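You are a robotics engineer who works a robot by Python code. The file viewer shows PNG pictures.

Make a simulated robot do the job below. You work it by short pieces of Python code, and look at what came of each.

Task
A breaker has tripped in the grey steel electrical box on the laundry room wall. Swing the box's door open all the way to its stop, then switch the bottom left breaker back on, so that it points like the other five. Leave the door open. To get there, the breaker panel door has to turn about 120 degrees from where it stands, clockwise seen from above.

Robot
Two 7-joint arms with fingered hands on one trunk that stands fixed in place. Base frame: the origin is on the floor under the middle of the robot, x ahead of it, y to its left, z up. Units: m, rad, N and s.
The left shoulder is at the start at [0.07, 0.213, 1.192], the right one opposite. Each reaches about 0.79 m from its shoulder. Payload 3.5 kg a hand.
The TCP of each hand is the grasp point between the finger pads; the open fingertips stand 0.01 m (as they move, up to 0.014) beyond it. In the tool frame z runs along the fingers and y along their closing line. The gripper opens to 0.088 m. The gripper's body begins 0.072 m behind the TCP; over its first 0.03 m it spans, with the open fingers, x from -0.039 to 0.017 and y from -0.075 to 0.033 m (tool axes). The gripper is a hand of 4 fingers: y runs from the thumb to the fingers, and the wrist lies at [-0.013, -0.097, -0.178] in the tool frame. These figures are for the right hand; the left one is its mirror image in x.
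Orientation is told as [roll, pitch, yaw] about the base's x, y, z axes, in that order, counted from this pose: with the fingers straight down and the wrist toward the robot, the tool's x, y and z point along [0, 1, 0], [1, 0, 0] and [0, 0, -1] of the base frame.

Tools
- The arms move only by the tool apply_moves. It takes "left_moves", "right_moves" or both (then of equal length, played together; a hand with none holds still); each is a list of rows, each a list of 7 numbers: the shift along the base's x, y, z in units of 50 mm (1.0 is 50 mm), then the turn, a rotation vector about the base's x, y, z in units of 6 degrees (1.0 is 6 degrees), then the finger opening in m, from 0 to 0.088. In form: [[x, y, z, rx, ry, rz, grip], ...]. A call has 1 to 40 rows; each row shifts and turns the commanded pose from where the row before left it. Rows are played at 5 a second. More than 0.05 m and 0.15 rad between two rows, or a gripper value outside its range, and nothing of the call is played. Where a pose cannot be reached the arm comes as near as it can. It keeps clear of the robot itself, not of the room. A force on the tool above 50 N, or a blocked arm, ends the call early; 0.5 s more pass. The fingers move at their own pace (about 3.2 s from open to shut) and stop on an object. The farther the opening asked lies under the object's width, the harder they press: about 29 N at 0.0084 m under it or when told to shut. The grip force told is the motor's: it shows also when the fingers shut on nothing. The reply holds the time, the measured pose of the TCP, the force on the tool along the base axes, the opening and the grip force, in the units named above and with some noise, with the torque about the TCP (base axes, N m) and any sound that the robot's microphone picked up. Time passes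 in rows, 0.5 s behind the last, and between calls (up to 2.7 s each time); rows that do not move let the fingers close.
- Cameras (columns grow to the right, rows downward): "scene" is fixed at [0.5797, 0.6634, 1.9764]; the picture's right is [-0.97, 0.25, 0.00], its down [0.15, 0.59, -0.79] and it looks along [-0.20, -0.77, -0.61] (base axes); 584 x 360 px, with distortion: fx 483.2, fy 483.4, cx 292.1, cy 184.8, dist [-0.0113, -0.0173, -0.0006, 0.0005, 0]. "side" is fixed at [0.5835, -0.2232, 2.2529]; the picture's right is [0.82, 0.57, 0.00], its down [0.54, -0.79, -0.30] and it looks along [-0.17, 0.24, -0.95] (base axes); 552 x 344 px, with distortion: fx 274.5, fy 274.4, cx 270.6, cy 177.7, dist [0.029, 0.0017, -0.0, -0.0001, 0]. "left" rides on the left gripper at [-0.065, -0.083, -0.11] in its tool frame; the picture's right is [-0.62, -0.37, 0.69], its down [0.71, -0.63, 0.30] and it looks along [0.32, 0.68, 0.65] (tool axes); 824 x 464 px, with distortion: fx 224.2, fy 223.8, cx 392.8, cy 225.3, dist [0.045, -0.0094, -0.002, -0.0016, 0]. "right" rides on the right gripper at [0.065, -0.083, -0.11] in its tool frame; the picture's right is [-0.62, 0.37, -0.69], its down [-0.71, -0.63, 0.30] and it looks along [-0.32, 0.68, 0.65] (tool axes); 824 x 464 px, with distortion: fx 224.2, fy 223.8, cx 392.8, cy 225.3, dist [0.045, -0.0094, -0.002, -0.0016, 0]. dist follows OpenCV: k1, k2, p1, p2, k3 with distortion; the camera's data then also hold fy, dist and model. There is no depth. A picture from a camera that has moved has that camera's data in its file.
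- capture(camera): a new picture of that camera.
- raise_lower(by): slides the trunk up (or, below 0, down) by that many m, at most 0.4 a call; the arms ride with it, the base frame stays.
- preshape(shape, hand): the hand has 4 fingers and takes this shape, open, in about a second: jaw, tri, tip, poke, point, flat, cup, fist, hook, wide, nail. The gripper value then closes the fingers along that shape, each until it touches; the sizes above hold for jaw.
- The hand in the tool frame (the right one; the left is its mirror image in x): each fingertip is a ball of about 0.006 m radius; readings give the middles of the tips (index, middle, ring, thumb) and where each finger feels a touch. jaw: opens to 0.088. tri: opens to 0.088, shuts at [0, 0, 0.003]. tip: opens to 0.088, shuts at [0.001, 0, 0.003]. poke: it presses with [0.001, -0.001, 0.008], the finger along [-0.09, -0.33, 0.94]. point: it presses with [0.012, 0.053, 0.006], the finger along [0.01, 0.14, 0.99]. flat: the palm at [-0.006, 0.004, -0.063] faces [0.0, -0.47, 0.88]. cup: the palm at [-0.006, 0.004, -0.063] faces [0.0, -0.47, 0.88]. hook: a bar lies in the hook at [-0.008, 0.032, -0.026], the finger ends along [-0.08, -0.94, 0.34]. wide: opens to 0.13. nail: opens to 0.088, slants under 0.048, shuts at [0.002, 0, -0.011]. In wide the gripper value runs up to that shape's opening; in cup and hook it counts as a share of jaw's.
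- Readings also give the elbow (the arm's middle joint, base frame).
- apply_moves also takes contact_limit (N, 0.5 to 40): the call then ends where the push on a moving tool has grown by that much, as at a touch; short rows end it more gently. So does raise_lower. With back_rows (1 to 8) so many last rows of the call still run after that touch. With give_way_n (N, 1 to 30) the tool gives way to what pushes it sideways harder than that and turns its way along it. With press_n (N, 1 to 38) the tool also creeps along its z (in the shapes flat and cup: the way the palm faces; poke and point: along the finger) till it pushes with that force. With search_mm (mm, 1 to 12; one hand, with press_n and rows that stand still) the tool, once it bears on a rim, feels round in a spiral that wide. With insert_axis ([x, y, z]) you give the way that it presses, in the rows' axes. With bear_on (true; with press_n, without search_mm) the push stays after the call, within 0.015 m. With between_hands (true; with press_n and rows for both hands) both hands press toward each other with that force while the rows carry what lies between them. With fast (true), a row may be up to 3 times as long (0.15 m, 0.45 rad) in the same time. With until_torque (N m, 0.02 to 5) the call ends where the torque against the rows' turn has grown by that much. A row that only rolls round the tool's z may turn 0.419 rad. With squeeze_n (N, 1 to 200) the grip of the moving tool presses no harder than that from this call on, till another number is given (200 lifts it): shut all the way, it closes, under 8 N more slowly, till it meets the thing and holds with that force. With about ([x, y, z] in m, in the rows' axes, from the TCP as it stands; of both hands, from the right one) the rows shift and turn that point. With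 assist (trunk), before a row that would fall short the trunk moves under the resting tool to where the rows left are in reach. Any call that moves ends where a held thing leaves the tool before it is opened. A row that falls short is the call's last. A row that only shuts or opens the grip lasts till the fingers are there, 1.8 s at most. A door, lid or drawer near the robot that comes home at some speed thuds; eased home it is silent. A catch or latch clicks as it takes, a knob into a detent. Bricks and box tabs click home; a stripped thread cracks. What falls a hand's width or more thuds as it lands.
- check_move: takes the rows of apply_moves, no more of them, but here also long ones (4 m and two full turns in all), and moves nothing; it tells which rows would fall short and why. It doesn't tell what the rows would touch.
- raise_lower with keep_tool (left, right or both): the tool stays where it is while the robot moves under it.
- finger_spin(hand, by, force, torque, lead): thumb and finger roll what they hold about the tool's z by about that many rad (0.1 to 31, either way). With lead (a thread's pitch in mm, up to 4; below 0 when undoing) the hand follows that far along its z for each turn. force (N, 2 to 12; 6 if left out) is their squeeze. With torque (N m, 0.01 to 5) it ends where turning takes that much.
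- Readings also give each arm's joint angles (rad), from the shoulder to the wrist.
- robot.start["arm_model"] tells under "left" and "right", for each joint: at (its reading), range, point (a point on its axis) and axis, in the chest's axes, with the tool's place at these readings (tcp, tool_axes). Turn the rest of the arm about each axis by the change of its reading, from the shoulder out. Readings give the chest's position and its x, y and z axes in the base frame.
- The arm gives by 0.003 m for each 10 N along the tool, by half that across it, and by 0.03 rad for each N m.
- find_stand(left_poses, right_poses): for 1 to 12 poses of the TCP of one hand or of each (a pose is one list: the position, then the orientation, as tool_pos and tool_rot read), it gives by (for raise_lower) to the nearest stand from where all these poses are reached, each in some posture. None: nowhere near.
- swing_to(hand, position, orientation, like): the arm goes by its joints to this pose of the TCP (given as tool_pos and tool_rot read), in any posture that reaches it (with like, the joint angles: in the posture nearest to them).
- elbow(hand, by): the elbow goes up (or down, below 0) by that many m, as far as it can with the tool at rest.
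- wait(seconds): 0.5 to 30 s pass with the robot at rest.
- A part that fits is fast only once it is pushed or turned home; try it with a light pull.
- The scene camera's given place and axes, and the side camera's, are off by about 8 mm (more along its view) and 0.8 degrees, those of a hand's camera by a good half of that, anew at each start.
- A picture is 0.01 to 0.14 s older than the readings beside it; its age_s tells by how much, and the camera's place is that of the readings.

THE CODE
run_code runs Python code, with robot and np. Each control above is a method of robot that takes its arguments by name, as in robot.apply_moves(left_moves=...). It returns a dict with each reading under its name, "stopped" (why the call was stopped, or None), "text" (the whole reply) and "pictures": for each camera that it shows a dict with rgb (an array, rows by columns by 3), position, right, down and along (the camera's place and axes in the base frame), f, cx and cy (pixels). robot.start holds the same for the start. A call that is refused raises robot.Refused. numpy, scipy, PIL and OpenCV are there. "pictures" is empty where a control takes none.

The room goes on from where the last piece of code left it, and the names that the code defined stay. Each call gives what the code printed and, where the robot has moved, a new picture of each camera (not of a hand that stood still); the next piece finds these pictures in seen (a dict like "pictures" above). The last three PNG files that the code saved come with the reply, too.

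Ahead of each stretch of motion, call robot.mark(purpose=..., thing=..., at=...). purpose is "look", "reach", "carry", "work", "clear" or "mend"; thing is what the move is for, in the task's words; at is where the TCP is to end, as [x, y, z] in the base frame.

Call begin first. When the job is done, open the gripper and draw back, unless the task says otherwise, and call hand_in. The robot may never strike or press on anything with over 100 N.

Request:
begin()

```text
The code runs in /workdir/runs/start0.
time: 0.0
left_tool_pos: [0.4944, 0.2214, 1.4927]
left_tool_rot: [0.001, 0.002, 0.001]
left_contact_force: [0.3, 1.0, 0.4]
left_wrist_torque: [-0.03, 0.0, -0.01]
left_finger_gap: 0.0877
left_grip_force: 0.1
left_shape: jaw
left_fingertips: [[-0.0051, 0.0491, 0.0015], [0.0085, 0.0496, 0.0029], [0.0226, 0.0503, 0.0], [0.0001, -0.0499, 0.0013]]
left_joint angles: [2.85, 0.037, -0.026, 0.602, -0.044, -1.6, 0.0]
left_elbow: [0.1808, 0.2245, 1.4666]
right_tool_pos: [0.479, -0.2619, 1.4933]
right_tool_rot: [0.001, 0.001, -0.001]
right_contact_force: [-0.1, -0.4, 0.4]
right_wrist_torque: [-0.01, 0.02, 0.01]
right_finger_gap: 0.0875
right_grip_force: 0.0
right_shape: jaw
right_fingertips: [[0.0041, 0.0489, 0.0027], [-0.0096, 0.0496, 0.0035], [-0.0229, 0.0505, -0.0004], [-0.0003, -0.0508, 0.001]]
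right_joint angles: [2.899, 0.12, -0.087, 0.653, -0.295, -1.595, 0.147]
right_elbow: [0.1642, -0.2494, 1.4682]
trunk travel left (down, up): [-0.755, 0.085]
chest position: [0.0038, -0.001, 1.1925]
chest axes: [[1.0, 0.0, -0.0025], [0.0, 1.0, 0.0002], [0.0025, -0.0002, 1.0]]
at 0 s; pictures: scene, right, left, side
```

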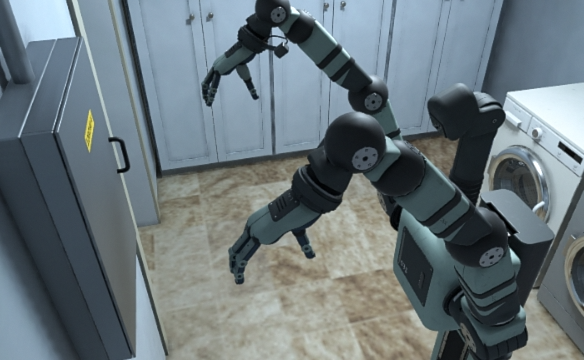

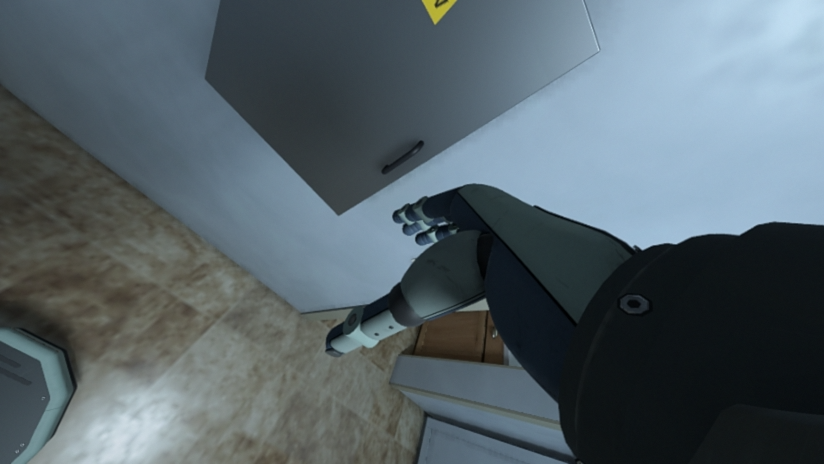

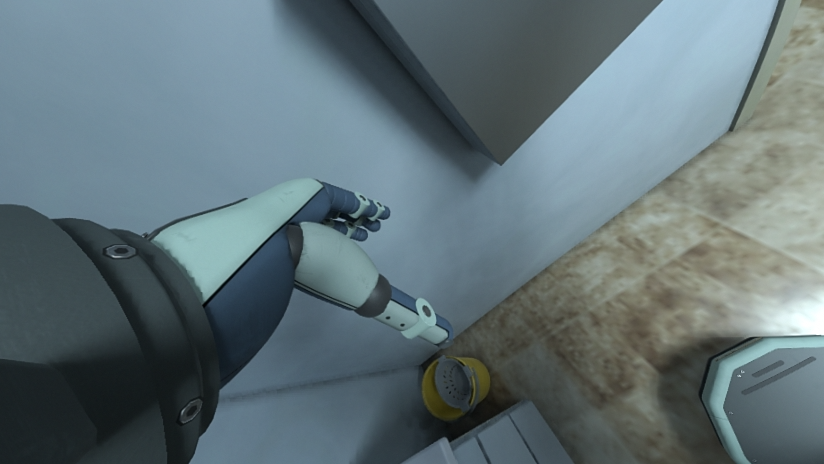

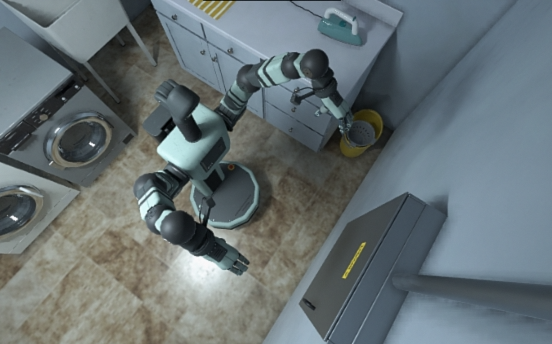

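```python
import numpy as np, cv2, json
from PIL import Image
S=robot.start
print(S.keys())
for k,p in S['pictures'].items():
    print(k,{a:(b if a!='rgb' else b.shape) for a,b in p.items()})
print(S['arm_model'])
def save(p,name,scale=2,box=None):
    im=Image.fromarray(p['rgb'])
    if box: im=im.crop(box)
    im=im.resize((int(im.width*scale),int(im.height*scale)),Image.BICUBIC)
    im.save(name)
save(S['pictures']['scene'],'a.png',4,(0,0,240,360))
save(S['pictures']['side'],'b.png',6,(280,170,470,344))
save(S['pictures']['right'],'c.png',3,(190,0,630,240))
```

```text
dict_keys(['stopped', 'text', 'time', 'left_tool_pos', 'left_tool_rot', 'left_contact_force', 'left_wrist_torque', 'left_finger_gap', 'left_grip_force', 'left_shape', 'left_fingertips', 'left_joint angles', 'left_elbow', 'right_tool_pos', 'right_tool_rot', 'right_contact_force', 'right_wrist_torque', 'right_finger_gap', 'right_grip_force', 'right_shape', 'right_fingertips', 'right_joint angles', 'right_elbow', 'trunk travel left (down, up)', 'chest position', 'chest axes', 'pictures', 'arm_model'])
scene {'position': array([0.5797, 0.6634, 1.9764]), 'right': array([-0.9671,  0.2546,  0.    ]), 'down': array([ 0.1548,  0.5879, -0.794 ]), 'along': array([-0.2021, -0.7678, -0.6079]), 'f': 483.2, 'cx': 292.1, 'cy': 184.8, 'fy': 483.4, 'dist': array([-0.0113, -0.0173, -0.0006,  0.0005,  0.    ]), 'model': 'radial', 'age_s': 0.044, 'rgb': (360, 584, 3)}
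right {'position': array([ 0.3968, -0.1966,  1.6034]), 'right': array([ 0.3688, -0.6197,  0.6928]), 'down': array([-0.6303, -0.7146, -0.3037]), 'along': array([ 0.6833, -0.3247, -0.6541]), 'f': 224.2, 'cx': 392.8, 'cy': 225.3, 'fy': 223.8, 'dist': array([ 0.045 , -0.0094, -0.002 , -0.0016,  0.    ]), 'model': 'radial', 'age_s': 0.023, 'rgb': (464, 824, 3)}
left {'position': array([0.4116, 0.156 , 1.6037]), 'right': array([-0.3691, -0.6199, -0.6925]), 'down': array([-0.6307,  0.7143, -0.3032]), 'along': array([ 0.6826,  0.3248, -0.6547]), 'f': 224.2, 'cx': 392.8, 'cy': 225.3, 'fy': 223.8, 'dist': array([ 0.045 , -0.0094, -0.002 , -0.0016,  0.    ]), 'model': 'radial', 'age_s': 0.044, 'rgb': (464, 824, 3)}
side {'position': array([ 0.5835, -0.2232,  2.2529]), 'right': array([0.8225, 0.5688, 0.    ]), 'down': array([ 0.543 , -0.7853, -0.2975]), 'along': array([-0.1692,  0.2447, -0.9547]), 'f': 274.5, 'cx': 270.6, 'cy': 177.7, 'fy': 274.4, 'dist': array([ 0.029 ,  0.0017, -0.    , -0.0001,  0.    ]), 'model': 'radial', 'age_s': 0.05, 'rgb': (344, 552, 3)}
{'left': {'at': [2.84995, 0.0363, -0.02531, 0.60196, -0.04346, -1.60064, -0.00087], 'range': [[-1.15192, 2.96706], [-0.40143, 2.56563], [-2.56563, 2.56563], [0.03491, 2.51327], [-1.46608, 1.46608], [-2.00713, 2.00713], [-3.00197, 3.00197]], 'point': [[0.067, 0.1456, 0.0003], [0.067, 0.2131, 0.0003], [0.0922, 0.2163, 0.0851], [0.1788, 0.2246, 0.2747], [0.3329, 0.2345, 0.4362], [0.3891, 0.2345, 0.4817], [0.4224, 0.2345, 0.4379]], 'axis': [[0.0, -1.0, 0.0002], [-0.9585, 0.0001, 0.2851], [-0.2849, -0.0365, -0.9578], [-0.0347, 0.999, -0.0278], [-0.6282, -0.0001, 0.7781], [0.0008, -1.0, 0.0005], [-0.6046, -0.0001, 0.7965]], 'slides': [False, False, False, False, False, False, False], 'tcp': [0.4866, 0.2219, 0.3042], 'tool_axes':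 [[-0.0002, 1.0, 0.0], [1.0, 0.0002, 0.0035], [0.0035, 0.0, -1.0]]}, 'right': {'at': [2.89969, 0.12043, -0.08814, 0.65275, -0.29548, -1.59523, 0.14643], 'range': [[-1.15192, 2.96706], [-0.40143, 2.56563], [-2.56563, 2.56563], [0.03491, 2.51327], [-1.46608, 1.46608], [-2.00713, 2.00713], [-3.00197, 3.00197]], 'point': [[0.067, -0.1452, 0.0004], [0.067, -0.2127, 0.0004], [0.0878, -0.2233, 0.0857], [0.1644, -0.2506, 0.2778], [0.3177, -0.2836, 0.437], [0.3736, -0.2731, 0.4817], [0.4069, -0.2731, 0.4379]], 'axis': [[0.0, -1.0, 0.0002], [0.9715, 0.0, -0.2372], [0.2355, -0.12, 0.9644], [0.1139, 0.9889, 0.0953], [0.6237, 0.0035, -0.7816], [0.1162, -0.9893, 0.0883], [0.6046, -0.0001, -0.7965]], 'slides': [False, False, False, False, False, False, False], 'tcp': [0.4711, -0.2605, 0.3042], 'tool_axes': [[-0.0001, 1.0, -0.0001], [1.0, 0.0001, 0.0036], [0.0036, -0.0001, -1.0]]}}
at 0 s; pictures: a.png, b.png, c.png
```

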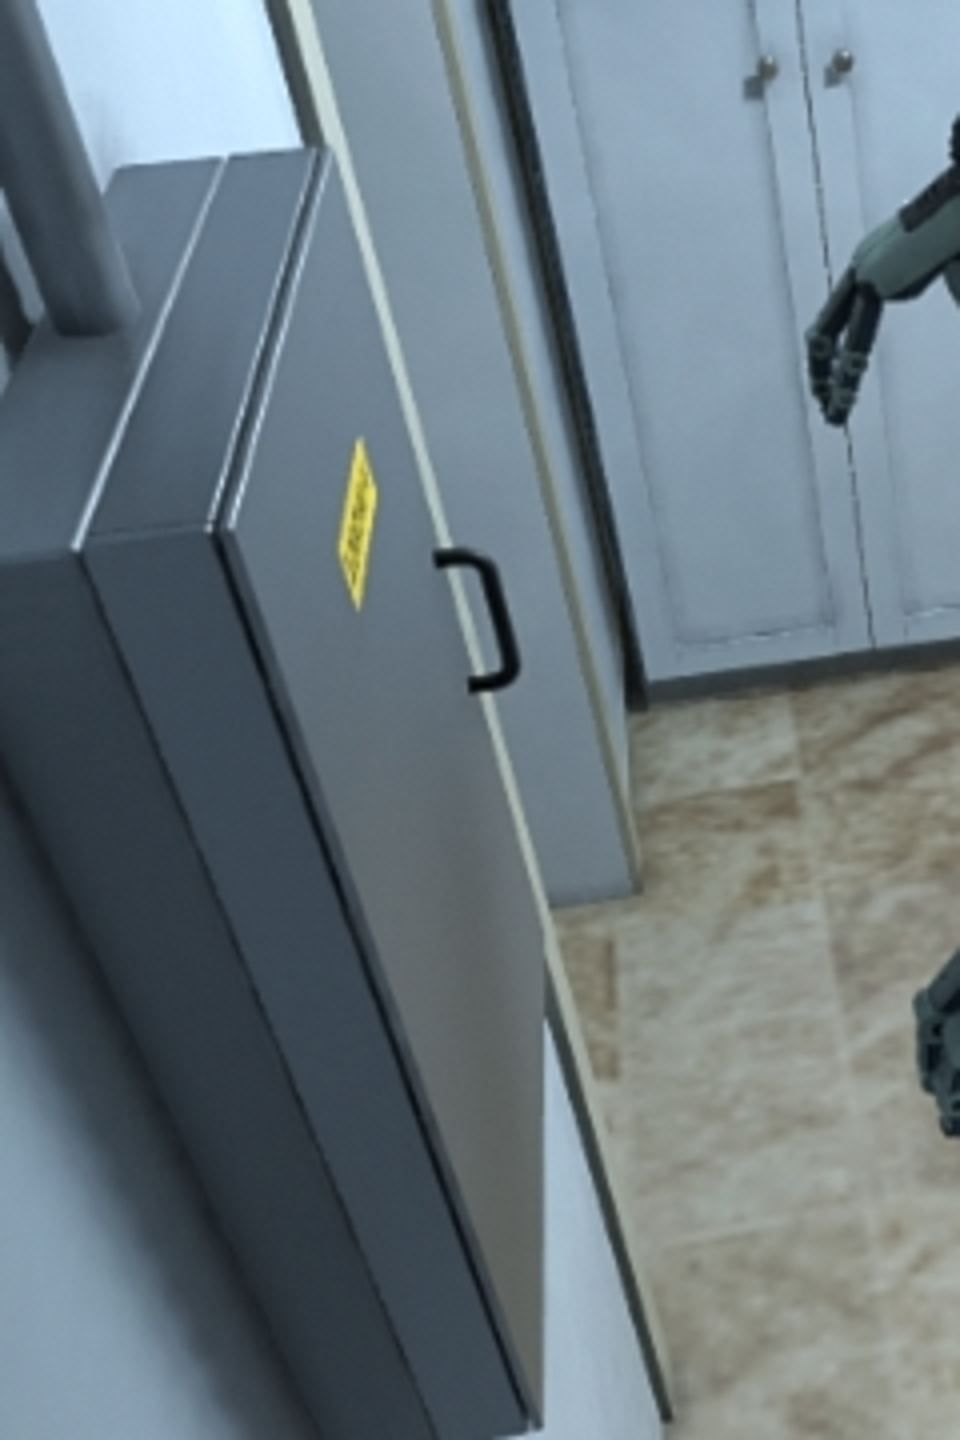

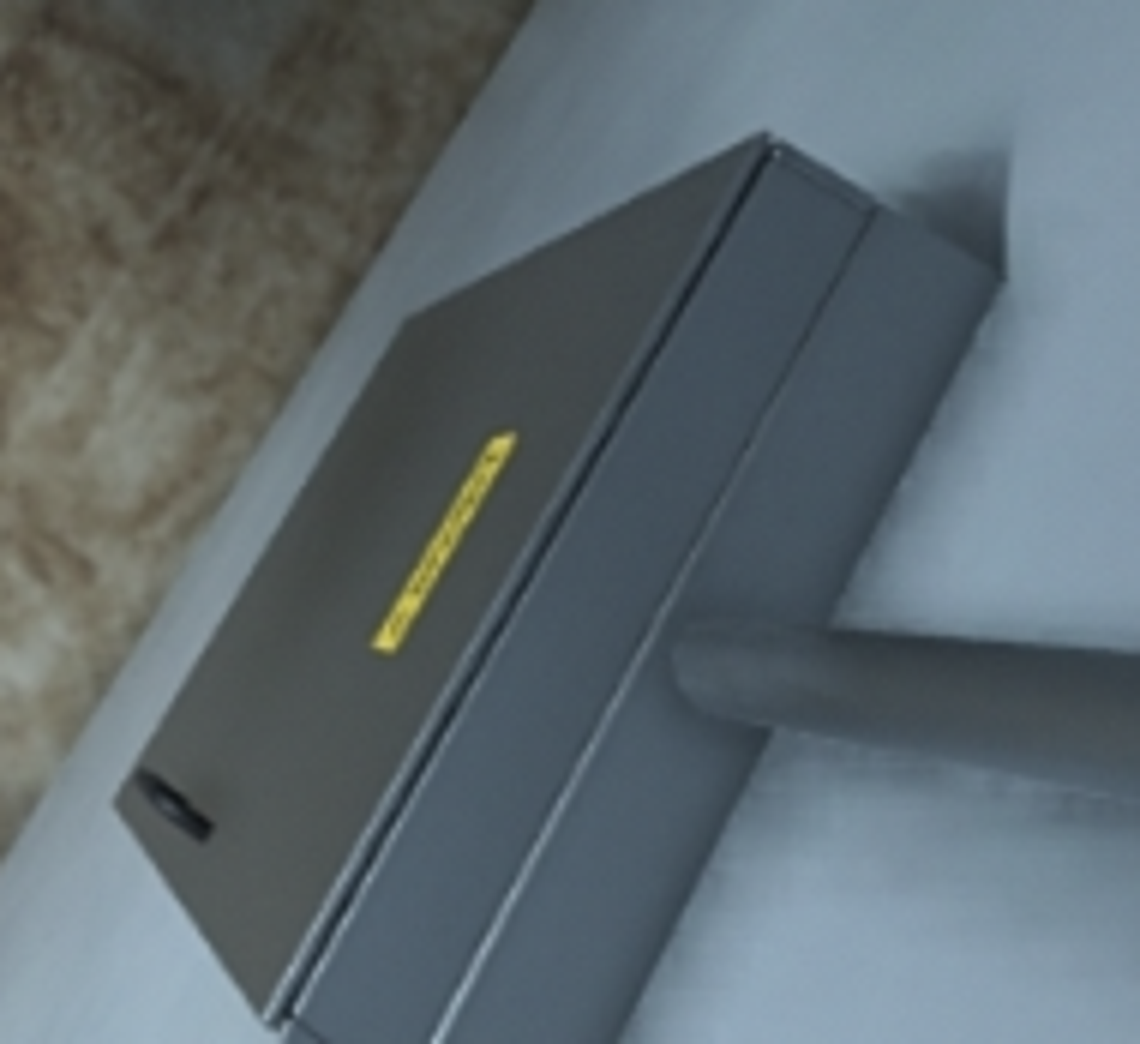

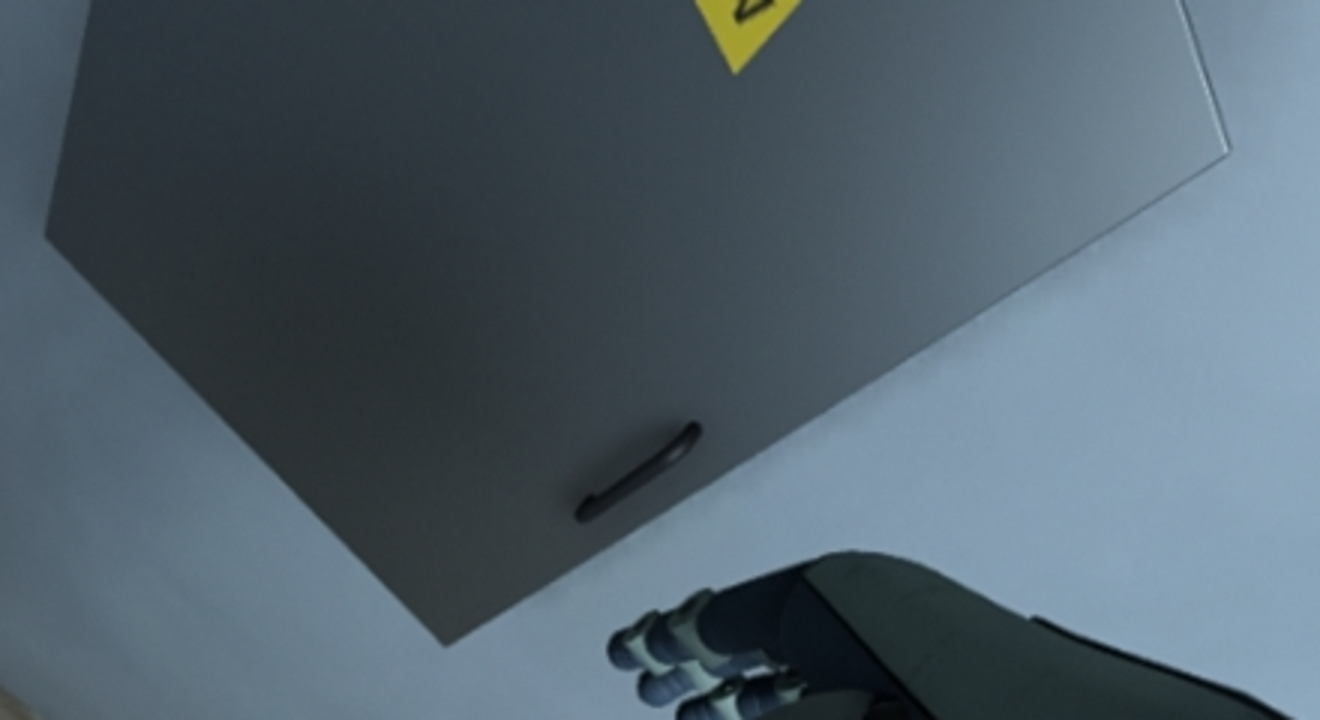

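```python
from scipy.spatial.transform import Rotation as Rot
from scipy.optimize import least_squares
def K(p): return np.array([[p['f'],0,p['cx']],[0,p.get('fy',p['f']),p['cy']],[0,0,1.]])
def Rc(p): return np.array([p['right'],p['down'],p['along']])
def ray(p,uv):
    n=cv2.undistortPointsIter(np.array([[uv]],float),K(p),np.array(p['dist']),None,None,(3,100,1e-9))[0,0]
    d=Rc(p).T@np.array([n[0],n[1],1]); return np.array(p['position']),d/np.linalg.norm(d)
def proj(p,X):
    X=np.atleast_2d(X).astype(float)
    c=(X-np.array(p['position']))@Rc(p).T
    return cv2.projectPoints(c,np.zeros(3),np.zeros(3),K(p),np.array(p['dist']))[0][:,0]
def tri(obs):
    A=np.zeros((3,3));b=np.zeros(3)
    for p,uv in obs:
        o,d=ray(p,uv);M=np.eye(3)-np.outer(d,d);A+=M;b+=M@o
    X=np.linalg.solve(A,b)
    return X,[np.round(proj(p,X)[0]-uv,1).tolist() for p,uv in obs]
P=S['pictures']
sc=lambda x,y:(P['scene'],(x/4-.5,y/4-.5))
sd=lambda x,y:(P['side'],(280+x/6-.5,170+y/6-.5))
rt=lambda x,y:(P['right'],(190+x/3-.5,y/3-.5))
lf=lambda x,y:(P['left'],(x,y))
O={'TR':[sc(331,150),sd(265,1018),rt(1230,152)],
'TL':[sc(231,530),sd(765,131)],
'BL':[sc(541,1427),sd(405,320),rt(45,236),lf(501,165)],
'BR':[sc(547,935),sd(114,803),rt(446,646)],
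'Htop_base':[sc(436,558),sd(208,833),rt(697,428)],
'Hbot_base':[sc(470,685),rt(590,503)],
'Htop':[sc(487,562),sd(165,797),rt(688,440)],
'Hbot':[sc(512,675),sd(140,776),rt(582,515)],
'label_BR':[sc(377,492),sd(373,645),rt(736,75)],
}
for k,o in O.items():
    X,e=tri(o);print(k,X.round(4),e)
save(P['left'],'a.png',3,(330,0,700,200))
save(P['right'],'b.png',10,(370,130,440,185))
save(P['scene'],'c.png',14,(95,125,145,185))
```

```text
TR [ 0.7399 -0.2778  1.6503] [[-3.6, 1.7], [-2.5, -2.4], [5.8, -0.6]]
TL [0.7403 0.0747 1.6571] [[-4.3, -0.3], [-2.3, -0.9]]
BL [0.7401 0.0756 1.1593] [[-2.7, 0.9], [-1.0, -0.8], [0.9, -0.7], [1.4, -0.0]]
BR [ 0.7373 -0.2762  1.1607] [[-3.5, 0.2], [-1.4, -1.8], [0.5, 0.9]]
Htop_base [ 0.7363 -0.2491  1.4465] [[-3.0, 1.3], [-2.0, -2.1], [2.4, 0.4]]
Hbot_base [ 0.7289 -0.2456  1.3685] [[0.5, 0.7], [1.0, -0.2]]
Htop [ 0.7131 -0.247   1.4458] [[-4.0, -0.5], [-1.8, -2.3], [-0.0, 1.5]]
Hbot [ 0.7125 -0.2484  1.3702] [[-2.3, 0.7], [-1.1, -1.8], [1.7, 0.9]]
label_BR [ 0.7368 -0.1509  1.5386] [[-2.9, 2.4], [-2.6, -1.4], [4.2, -1.8]]
at 0 s; pictures: a.png, b.png, c.png
```

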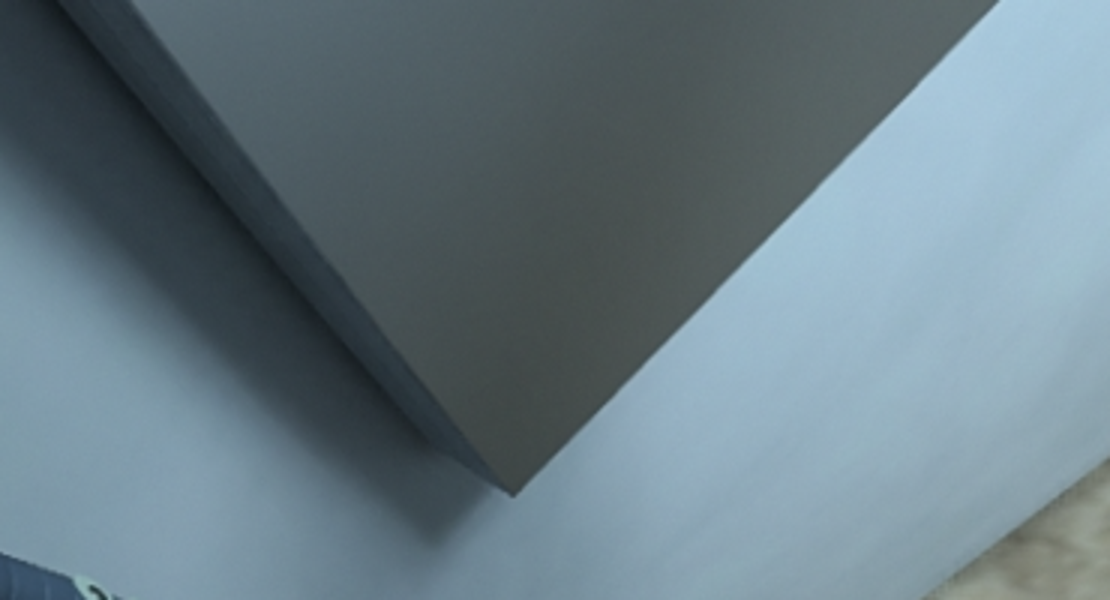

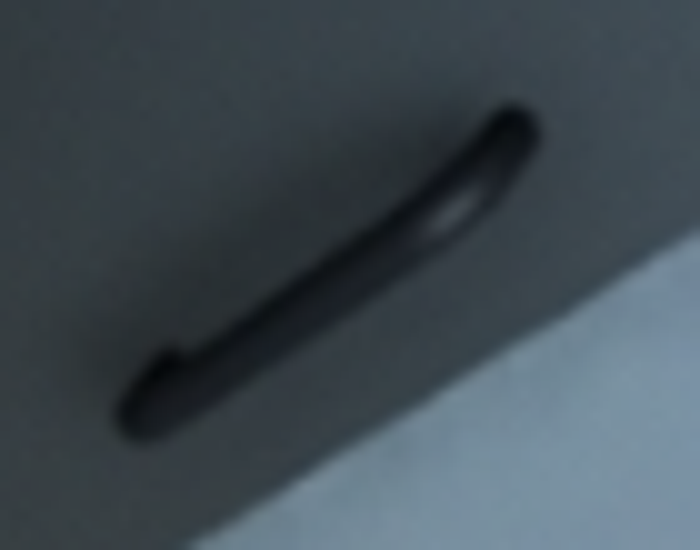

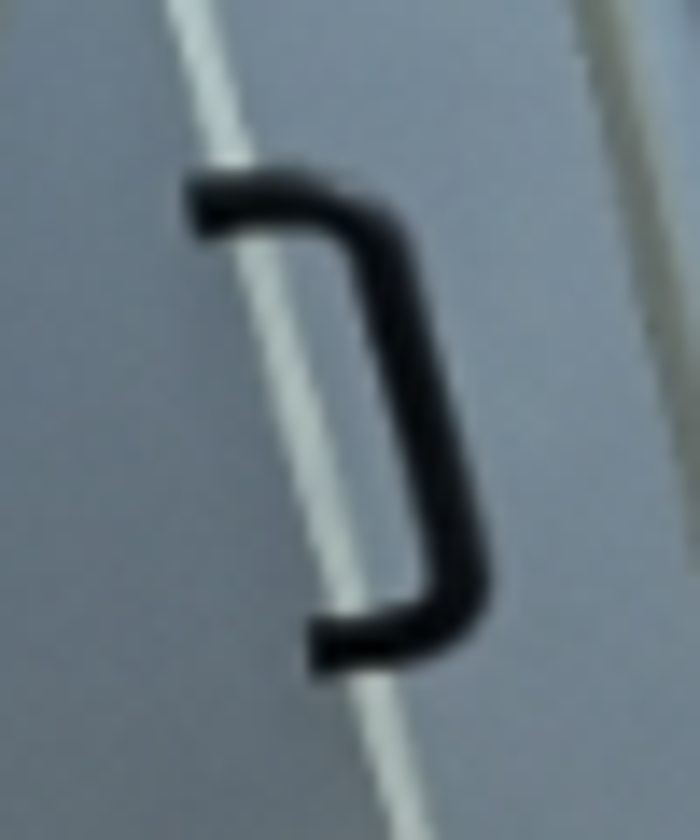

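```python
R0=np.array([[0,1,0],[1,0,0],[0,0,-1.]]).T
def Rof(rpy): return Rot.from_euler('xyz',rpy).as_matrix()@R0
def rpyof(R): return Rot.from_matrix(R@R0.T).as_euler('xyz')
def Rz(d): return Rot.from_euler('z',d,degrees=True).as_matrix()
def Ry(d): return Rot.from_euler('y',d,degrees=True).as_matrix()
def Rx(d): return Rot.from_euler('x',d,degrees=True).as_matrix()
# overlay fingertips
def tips(r,h):
    return np.array(r[h+'_tool_pos'])+np.array(r[h+'_fingertips'])@Rof(r[h+'_tool_rot']).T
def over(p,pts,name,scale,box,r=3):
    im=Image.fromarray(p['rgb']).crop(box); im=np.array(im.resize((int(im.width*scale),int(im.height*scale)),Image.BICUBIC))
    for u in proj(p,pts):
        cv2.circle(im,(int(round((u[0]+.5-box[0])*scale)),int(round((u[1]+.5-box[1])*scale))),r,(255,0,0),-1)
    Image.fromarray(im).save(name)
T=np.vstack([tips(S,'left'),tips(S,'right')])
over(P['scene'],T,'a.png',5,(180,60,340,300))
over(P['side'],T,'b.png',6,(200,100,380,290))
over(P['right'],T[4:],'c.png',5,(310,180,490,370))
print(proj(P['scene'],T).round(1),proj(P['side'],T).round(1),proj(P['right'],T[4:]).round(1))
```

```text
[[233.2 272.2]
 [234.6 280.5]
 [235.7 287.2]
 [305.4 261. ]
 [204.2 106.7]
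 [203.2 104. ]
 [201.9  99.6]
 [250.5  99.3]] [[341.6 131.8]
 [343.9 128.8]
 [346.6 125.1]
 [315.  114.3]
 [245.9 262.2]
 [243.  266.9]
 [240.1 271.5]
 [215.1 241.6]] [[402.7 219.7]
 [412.2 231.2]
 [425.1 240.3]
 [344.  344.5]]
at 0 s; pictures: a.png, b.png, c.png
```

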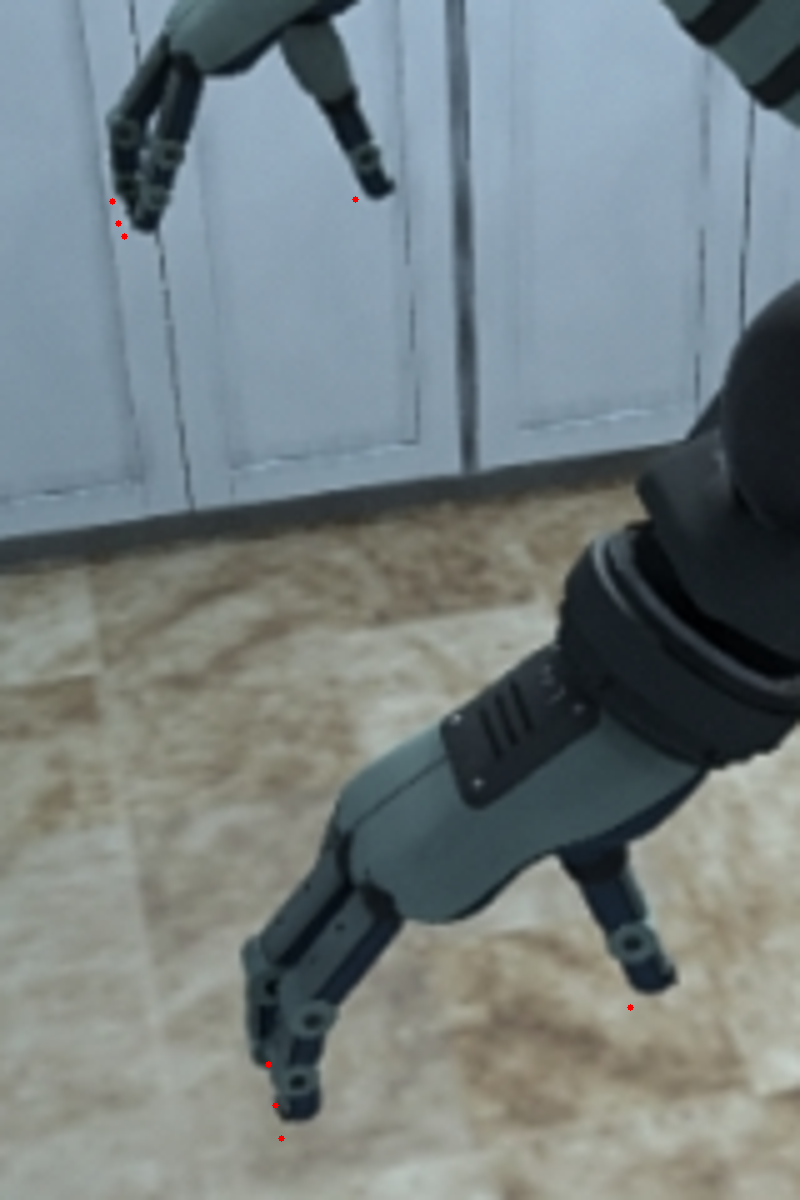

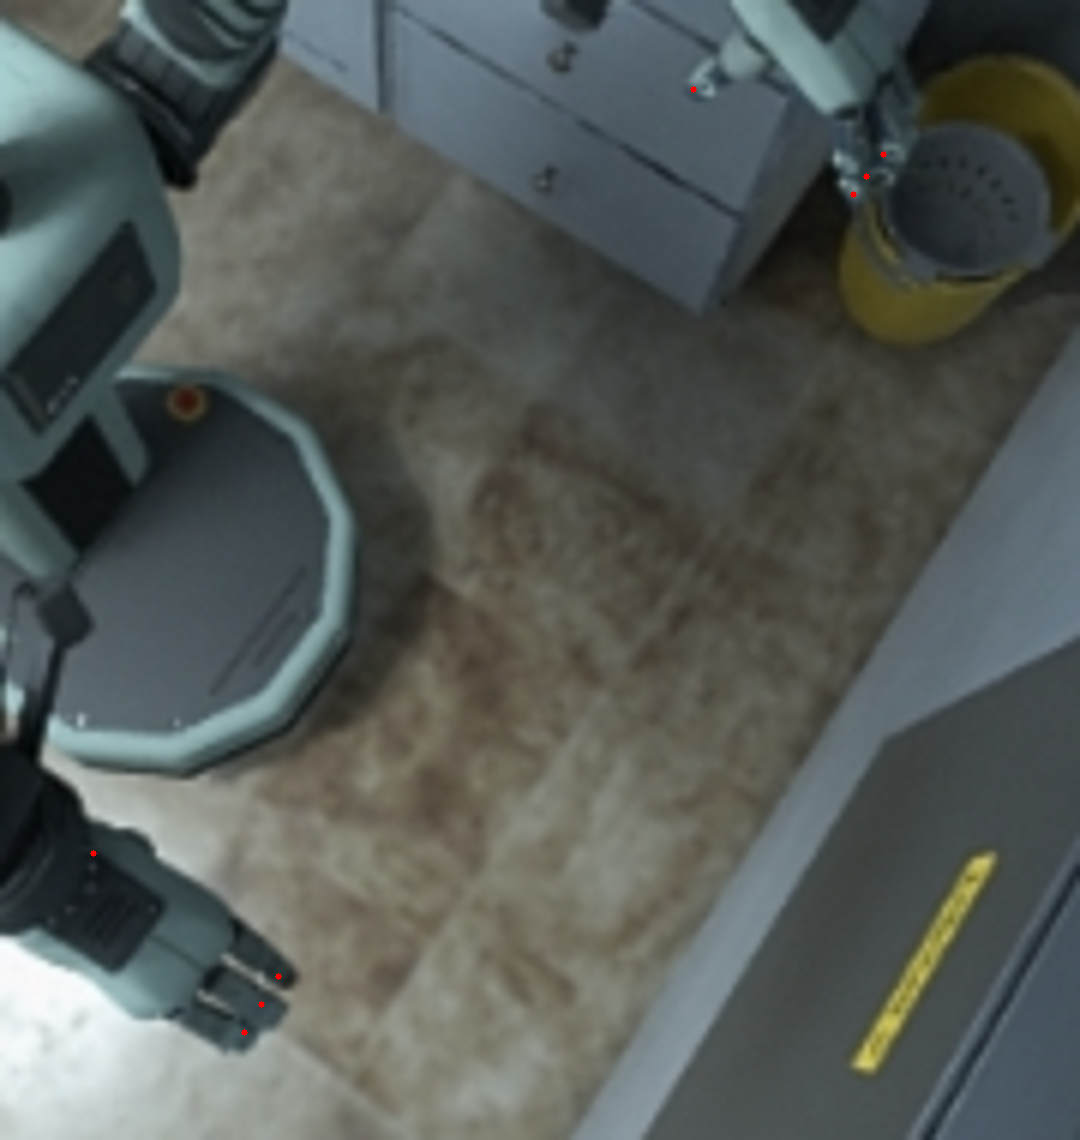

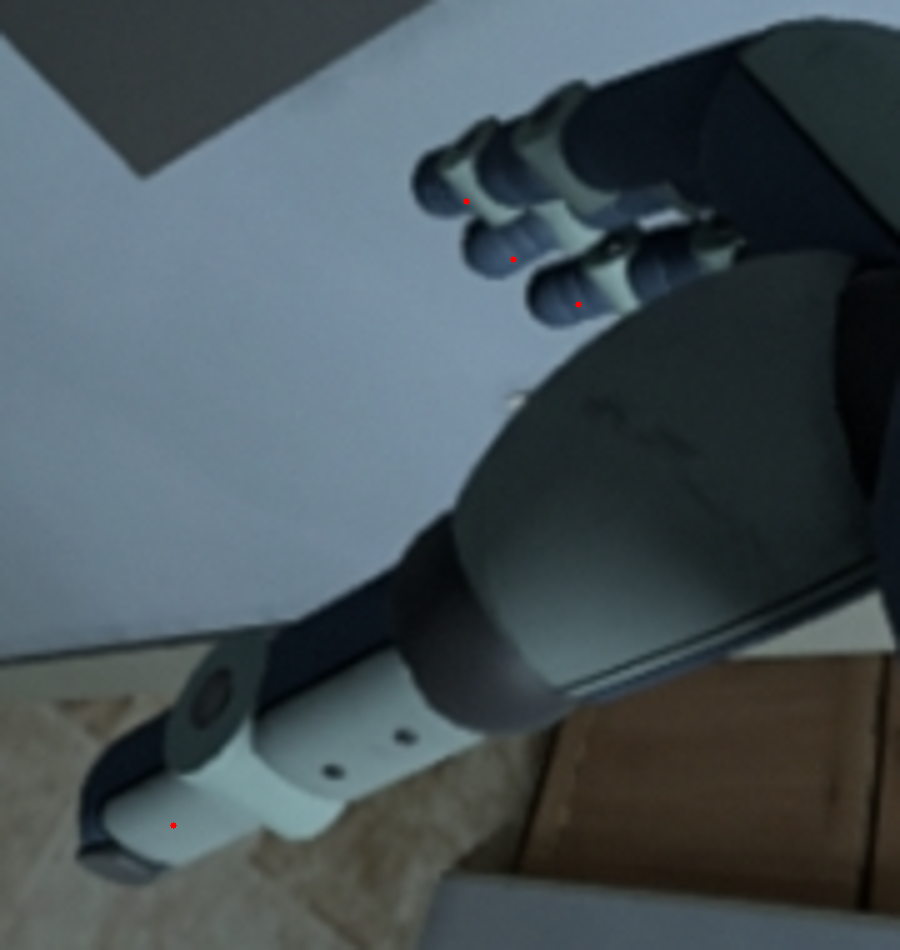

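```python
over(P['left'],T[:4],'a.png',5,(310,170,490,360))
def corr(p,d):
    q=dict(p);R=Rc(p);U,_,Vt=np.linalg.svd(R);R=U@Vt
    q['position']=np.array(p['position'])+R.T@d[:3]
    R2=Rot.from_rotvec(d[3:]).as_matrix()@R
    q['right'],q['down'],q['along']=R2;return q
cams=['scene','side','right','left']
def z(x,y,s,b): return (b[0]+x/s-.5,b[1]+y/s-.5)
# params: door: x0(at left edge), yL, W, yaw, zb, zt ; handle: inset, standoff, z0,z1 ; label y,z
def model(g):
    x0,yL,W,yaw,zb,zt,hs,so,h0,h1,ls,lz=g
    f=lambda s,n,zz: np.array([x0,yL,0])+Rz(yaw)@np.array([-n,-s,zz])
    return dict(TL=f(0,0,zt),TR=f(W,0,zt),BL=f(0,0,zb),BR=f(W,0,zb),Htb=f(hs,0,h1),Hbb=f(hs,0,h0),Ht=f(hs,so,h1),Hb=f(hs,so,h0),lab=f(ls,0,lz))
OBS=[]
def add(cam,p,uv,what,s=.7): OBS.append((cam,p,np.array(uv),what,s))
for k in ['TR','TL','BL','BR']:
    for p,uv in O[k]:
        cam=[c for c in cams if P[c] is p][0]; add(cam,p,uv,k,2 if (k=='BR' and cam=='scene') else .6)
for p,uv in O['label_BR']:
    add([c for c in cams if P[c] is p][0],p,uv,'lab',.7)
add('scene',P['scene'],z(192,207,14,(95,125)),'Htb');add('scene',P['scene'],z(310,648,14,(95,125)),'Hbb')
add('scene',P['scene'],z(366,197,14,(95,125)),'Ht');add('scene',P['scene'],z(476,634,14,(95,125)),'Hb')
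add('right',P['right'],z(517,127,10,(370,130)),'Htb');add('right',P['right'],z(172,372,10,(370,130)),'Hbb')
add('side',P['side'],z(208,833,6,(280,170)),'Htb',1)
for uv,i in [((445,184),4),((493,246),5),((556,296),6)]: add('right',P['right'],z(*uv,5,(310,180)),T[i],1.2)
for uv,i in [((298,1102),2),((655,975),3),((377,186),7),((147,220),4)]: add('scene',P['scene'],z(*uv,5,(180,60)),T[i],1.5)
for uv,i in [((283,974),4),((702,88),3)]: add('side',P['side'],z(*uv,6,(200,100)),T[i],1.5)
g0=np.array([.739,.075,.352,0,1.16,1.655,.323,.028,1.37,1.446,.225,1.538])
def res(v):
    D={c:v[6*i:6*i+6] for i,c in enumerate(cams)};M=model(v[24:]);r=[]
    for cam,p,uv,w,s in OBS:
        X=M[w] if isinstance(w,str) else w
        r+=list((proj(corr(p,D[cam]),X)[0]-uv)/s)
    for c in cams:
        k=1 if c in('scene','side') else .55
        r+=list(D[c][:3]/(np.array([.005,.005,.008])*k))+list(D[c][3:]/(.009*k))
    return np.array(r)
sol=least_squares(res,np.r_[np.zeros(24),g0],x_scale='jac')
print(sol.cost,sol.x[:24].reshape(4,6).round(4),sol.x[24:].round(4))
print(np.sqrt(np.diag(np.linalg.inv(sol.jac.T@sol.jac)))[24:].round(4))
for k,v in model(sol.x[24:]).items(): print(k,v.round(4))
print(sol.fun.round(1))
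```

```text
11.128999188139984 [[-0.0001  0.0099 -0.0031 -0.0033  0.0087  0.0015]
 [-0.0024  0.0017  0.0023 -0.0005 -0.0005  0.0014]
 [ 0.0033  0.0015 -0.0011  0.0028 -0.0003 -0.0008]
 [ 0.0006  0.0011 -0.      0.0018 -0.001  -0.0011]] [ 0.7449  0.0769  0.3566 -0.1591  1.1517  1.6493  0.3279  0.0253  1.3595
  1.4405  0.2285  1.5349]
[0.0016 0.0015 0.0015 0.2009 0.0025 0.0016 0.0015 0.0012 0.002  0.0017
 0.0012 0.0015]
TL [0.7449 0.0769 1.6493]
TR [ 0.7439 -0.2797  1.6493]
BL [0.7449 0.0769 1.1517]
BR [ 0.7439 -0.2797  1.1517]
Htb [ 0.744  -0.251   1.4405]
Hbb [ 0.744  -0.251   1.3595]
Ht [ 0.7187 -0.2509  1.4405]
Hb [ 0.7187 -0.2509  1.3595]
lab [ 0.7443 -0.1517  1.5349]
[ 0.9 -1.2 -0.4 -0.3 -0.2 -0.2  0.1  0.4 -0.4  0.1  0.5 -0.5  0.5 -0.3
  0.1 -0.2  0.1  0.2 -0.2 -0.2 -0.3 -0.2 -0.6  0.6 -1.3  1.1  0.8  0.8
  0.4  0.  -0.4  0.5 -0.   0.8 -0.2 -0.8  0.1 -0.2 -0.2  0.3  0.4 -0.2
  0.5  0.1  0.1  0.8  0.   0.1  0.3 -0.8  0.7  0.5 -0.6  0.4  0.1 -0.1
  0.1  0.2 -0.1  0.1 -0.5 -0.2 -0.   2.  -0.4 -0.4  1.   0.2 -0.5  0.3
  0.3 -0.1 -0.1  0.2  1.2  0.5 -0.3  0.6 -0.1 -0.2  0.2  0.4 -0.   0.4
 -0.2 -0.2]
at 0 s; pictures: a.png
```

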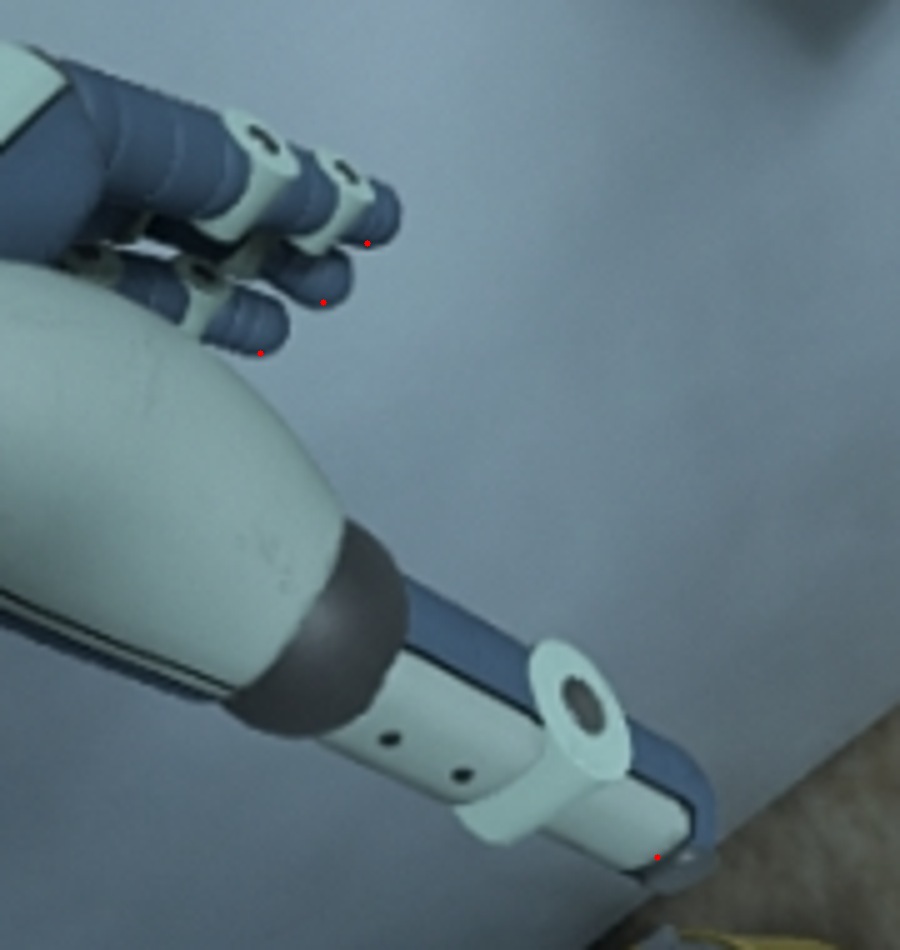

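```python
for uv,i in [((370,212),0),((322,277),1),((258,326),2)]: add('left',P['left'],z(*uv,5,(310,170)),T[i],1.2)
sol=least_squares(res,sol.x,x_scale='jac')
print(sol.cost,sol.x[:24].reshape(4,6).round(4),sol.x[24:].round(4))
for k,v in model(sol.x[24:]).items(): print(k,v.round(4))
AM=S['arm_model']
def fk(h,q,chest=np.array(S['chest position'])):
    m=AM[h];R=np.eye(3);t=np.zeros(3);pts=[]
    for i in range(7):
        p=np.array(m['point'][i]);a=np.array(m['axis'][i]);a/=np.linalg.norm(a)
        pts.append(R@p+t+chest)
        Ri=Rot.from_rotvec(a*(q[i]-m['at'][i])).as_matrix()
        t=t+R@(p-Ri@p);R=R@Ri
    return R@np.array(m['tcp'])+t+chest,R@np.array(m['tool_axes']).T,np.array(pts)
def ikstep(h,q,p,R):
    q=np.array(q,float);rg=np.array(AM[h]['range']);q0=q.copy()
    def f(x):
        a,b,_=fk(h,x);return np.r_[(a-p)*100,Rot.from_matrix(b@R.T).as_rotvec()*30,(x-q0)*.3]
    s=least_squares(f,np.clip(q,rg[:,0]+.021,rg[:,1]-.021),bounds=(rg[:,0]+.02,rg[:,1]-.02))
    return s.x,np.linalg.norm(s.fun[:6])
RF=np.array([[0,0,-1],[0,1,0],[1,0,0.]]).T   # index down, fingers left
RH=np.array([[0,0,1],[0,-1,0],[1,0,0.]]).T   # handshake
def rows(p,R,poses):
    out=[]
    for p2,R2,g in poses:
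        out.append(list((np.array(p2)-p)/.05)+list(Rot.from_matrix(R2@R.T).as_rotvec()/np.radians(6))+[g]);p=np.array(p2);R=R2
    return [[float(v) for v in r] for r in out]
def slerp(Ra,Rb,t): return Rot.from_rotvec(Rot.from_matrix(Rb@Ra.T).as_rotvec()*t).as_matrix()@Ra
def line(p,R,p2,R2,n,g):
    return [(np.array(p)+(np.array(p2)-p)*t,slerp(R,R2,t),g) for t in np.arange(1,n+1)/n]
HG=np.array([.749,.077,0]);HB=np.array([.719,-.251,1.40])
def onDoor(X,th): return HG+Rz(-th)@(np.array(X)-HG)
pr=np.array(S['right_tool_pos']);Rr=Rof(S['right_tool_rot'])
for name,RB,y0,y1,th1,y2,y3 in [('flip',RF,0,-20,65,40,45),('shake',RH,20,0,55,70,80)]:
    path=line(pr,Rr,HB-[.06,0,0],Rz(y0)@RB,16,.05)+line(HB-[.06,0,0],Rz(y0)@RB,HB,Rz(y0)@RB,2,.05)
    path+=[(onDoor(HB,th1*t),Rz(y0+(y1-y0)*t)@RB,0) for t in np.arange(1,9)/8]
    PP=np.array([.765,-.24,1.4])
    path+=line(path[-1][0],path[-1][1],onDoor(PP,th1-5),Rz(y2)@RB,6,0)
    path+=[(onDoor(PP,th1+(120-th1)*t),Rz(y2+(y3-y2)*t)@RB,0) for t in np.arange(1,9)/8]
    q=S['right_joint angles'];print(name)
    for i,(p,R,g) in enumerate(path):
        q,e=ikstep('right',q,p,R)
        if i%2: print(i,p.round(3),q.round(2),round(e,2),fk('right',q)[2][3].round(2))
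    print(robot.check_move(right_moves=rows(pr,Rr,path))['text'])
```

```text
12.819068619010496 [[ 0.0003  0.0097 -0.0042 -0.0029  0.0089  0.0022]
 [-0.0022  0.0014  0.0014 -0.0006 -0.0003  0.0021]
 [ 0.0033  0.0015 -0.0014  0.0026  0.0002 -0.0002]
 [-0.0002  0.0042 -0.0009  0.0005 -0.0015  0.0013]] [ 0.745   0.0777  0.3572 -0.1116  1.1508  1.6494  0.3285  0.0253  1.3591
  1.4402  0.229   1.5348]
TL [0.745  0.0777 1.6494]
TR [ 0.7443 -0.2796  1.6494]
BL [0.745  0.0777 1.1508]
BR [ 0.7443 -0.2796  1.1508]
Htb [ 0.7444 -0.2508  1.4402]
Hbb [ 0.7444 -0.2508  1.3591]
Ht [ 0.7191 -0.2508  1.4402]
Hb [ 0.7191 -0.2508  1.3591]
lab [ 0.7446 -0.1513  1.5348]
flip
1 [ 0.501 -0.261  1.482] [ 2.95  0.07 -0.29  0.83 -0.69 -1.27  0.24] 0.01 [ 0.15 -0.24  1.48]
3 [ 0.524 -0.259  1.47 ] [ 2.95 -0.07 -0.6   0.97 -0.97 -0.85  0.2 ] 0.01 [ 0.15 -0.21  1.48]
5 [ 0.546 -0.258  1.458] [ 2.95 -0.2  -0.75  1.19 -0.99 -0.5  -0.08] 0.0 [ 0.15 -0.17  1.48]
7 [ 0.569 -0.256  1.447] [ 2.92 -0.25 -0.8   1.34 -0.99 -0.22 -0.38] 0.0 [ 0.15 -0.16  1.47]
9 [ 0.592 -0.255  1.435] [ 2.87 -0.24 -0.81  1.43 -1.02  0.02 -0.68] 0.0 [ 0.17 -0.16  1.47]
11 [ 0.614 -0.254  1.423] [ 2.8  -0.18 -0.8   1.44 -1.1   0.2  -0.99] 0.0 [ 0.19 -0.18  1.46]
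13 [ 0.637 -0.252  1.412] [ 2.69 -0.07 -0.79  1.35 -1.22  0.32 -1.29] 0.0 [ 0.22 -0.21  1.45]
15 [ 0.659 -0.251  1.4  ] [ 2.55  0.06 -0.76  1.15 -1.34  0.36 -1.55] 0.0 [ 0.25 -0.25  1.42]
17 [ 0.719 -0.251  1.4  ] [ 2.34  0.17 -0.65  0.69 -1.18  0.27 -1.33] 0.01 [ 0.29 -0.28  1.38]
19 [ 0.628 -0.23   1.4  ] [ 2.69 -0.11 -0.78  1.47 -1.3   0.42 -1.62] 0.0 [ 0.22 -0.2   1.45]
21 [ 0.547 -0.184  1.4  ] [ 2.95 -0.38 -0.77  1.93 -1.3   0.46 -1.67] 0.15 [ 0.14 -0.12  1.47]
23 [ 0.483 -0.117  1.4  ] [ 2.95 -0.38 -0.72  2.11 -1.45  0.57 -1.92] 8.39 [ 0.15 -0.12  1.46]
25 [ 0.439 -0.034  1.4  ] [ 1.37  0.02  2.55  2.12  1.1   1.6  -2.98] 10.69 [ 0.37 -0.2   1.16]
27 [ 0.454 -0.055  1.4  ] [ 2.09  0.74  2.19  2.21  1.18  0.4  -2.17] 0.0 [ 0.26 -0.4   1.32]
29 [ 0.468 -0.075  1.4  ] [ 1.81  0.95  2.31  2.07  0.8  -0.04 -2.61] 0.0 [ 0.25 -0.44  1.26]
31 [ 0.482 -0.095  1.4  ] [ 1.69  0.96  2.32  1.78  0.68 -0.58 -2.87] 0.0 [ 0.25 -0.44  1.24]
33 [ 4.41e-01 -1.00e-03  1.40e+00] [ 1.73  0.79  2.3   1.95  0.66 -0.29 -2.73] 0.0 [ 0.29 -0.41  1.25]
35 [0.432 0.075 1.4  ] [ 1.79  0.58  2.23  1.92  0.64 -0.13 -2.72] 0.0 [ 0.32 -0.36  1.27]
37 [0.44 0.15 1.4 ] [ 1.83  0.35  2.14  1.75  0.6  -0.05 -2.79] 0.0 [ 0.34 -0.29  1.28]
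39 [0.466 0.222 1.4  ] [ 1.86  0.13  2.06  1.47  0.53 -0.08 -2.9 ] 0.0 [ 0.35 -0.23  1.29]
every row is in reach
right fingertips at the last pose, as now bent (base frame): [[0.43, 0.259, 1.396], [0.43, 0.26, 1.41], [0.428, 0.258, 1.424], [0.5, 0.188, 1.401]]
shake
1 [ 0.501 -0.261  1.482] [ 2.95  0.14 -0.21  0.83 -0.6  -1.32  0.55] 0.02 [ 0.15 -0.26  1.47]
3 [ 0.524 -0.259  1.47 ] [ 2.95  0.06 -0.5   0.94 -0.94 -0.96  0.94] 0.01 [ 0.15 -0.24  1.48]
5 [ 0.546 -0.258  1.458] [ 2.95 -0.08 -0.7   1.16 -0.97 -0.59  1.08] 0.0 [ 0.15 -0.21  1.48]
7 [ 0.569 -0.256  1.447] [ 2.95 -0.18 -0.74  1.38 -0.87 -0.33  1.17] 0.0 [ 0.15 -0.18  1.48]
9 [ 0.592 -0.255  1.435] [ 2.94 -0.26 -0.71  1.54 -0.72 -0.1   1.29] 0.0 [ 0.15 -0.16  1.47]
11 [ 0.614 -0.254  1.423] [ 2.91 -0.32 -0.64  1.65 -0.54  0.1   1.49] 0.0 [ 0.16 -0.14  1.47]
13 [ 0.637 -0.252  1.412] [ 2.85 -0.38 -0.55  1.71 -0.31  0.25  1.77] 0.0 [ 0.17 -0.12  1.45]
15 [ 0.659 -0.251  1.4  ] [ 2.8  -0.38 -0.39  1.69  0.03  0.31  2.05] 0.0 [ 0.19 -0.11  1.45]
17 [ 0.719 -0.251  1.4  ] [ 2.6  -0.31 -0.4   1.4   0.07  0.21  2.05] 0.0 [ 0.24 -0.13  1.42]
19 [ 0.642 -0.234  1.4  ] [ 2.88 -0.38 -0.2   1.74  0.26  0.25  2.07] 0.0 [ 0.17 -0.11  1.45]
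21 [ 0.571 -0.2    1.4  ] [2.95 0.09 0.6  1.9  1.15 0.36 1.88] 0.01 [ 0.15 -0.22  1.48]
23 [ 0.51 -0.15  1.4 ] [ 2.95 -0.02  0.82  1.92  1.45  0.2   2.05] 1.54 [ 0.15 -0.19  1.48]
25 [ 0.463 -0.087  1.4  ] [ 2.95 -0.33  0.8   1.72  1.45 -0.04  2.11] 6.2 [ 0.14 -0.1   1.46]
27 [ 0.481 -0.104  1.4  ] [2.95 0.25 1.09 2.14 1.45 0.36 1.95] 0.76 [ 0.14 -0.26  1.48]
29 [ 0.499 -0.122  1.4  ] [2.85 0.79 1.09 2.22 0.92 0.52 1.25] 0.01 [ 0.15 -0.41  1.4 ]
31 [ 0.516 -0.139  1.4  ] [2.66 1.1  1.06 2.03 0.37 0.12 0.6 ] 0.0 [ 0.16 -0.47  1.32]
33 [ 0.454 -0.04   1.4  ] [2.74 0.9  1.14 2.23 0.47 0.33 0.92] 0.0 [ 0.16 -0.43  1.38]
35 [0.433 0.047 1.4  ] [2.74 0.62 1.22 2.2  0.52 0.45 1.15] 0.0 [ 0.18 -0.36  1.43]
37 [0.437 0.137 1.4  ] [2.68 0.32 1.27 2.   0.52 0.5  1.24] 0.0 [ 0.21 -0.28  1.45]
39 [0.466 0.222 1.4  ] [2.58 0.06 1.26 1.68 0.44 0.46 1.18] 0.0 [ 0.24 -0.2   1.44]
right hand would fall short: row 24, 25, 26, 27, 28 (row 24: joint 1, 5 at its end (1 is at the shoulder); short by 0.014 m and 0.017 rad; another posture of the arm reaches the last pose; with assist the robot looks for a place from which the rows are in reach)
right fingertips at the last pose, as now bent (base frame): [[0.513, 0.217, 1.406], [0.514, 0.218, 1.392], [0.513, 0.215, 1.378], [0.415, 0.233, 1.401]]
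at 0 s; pictures: scene, side
```

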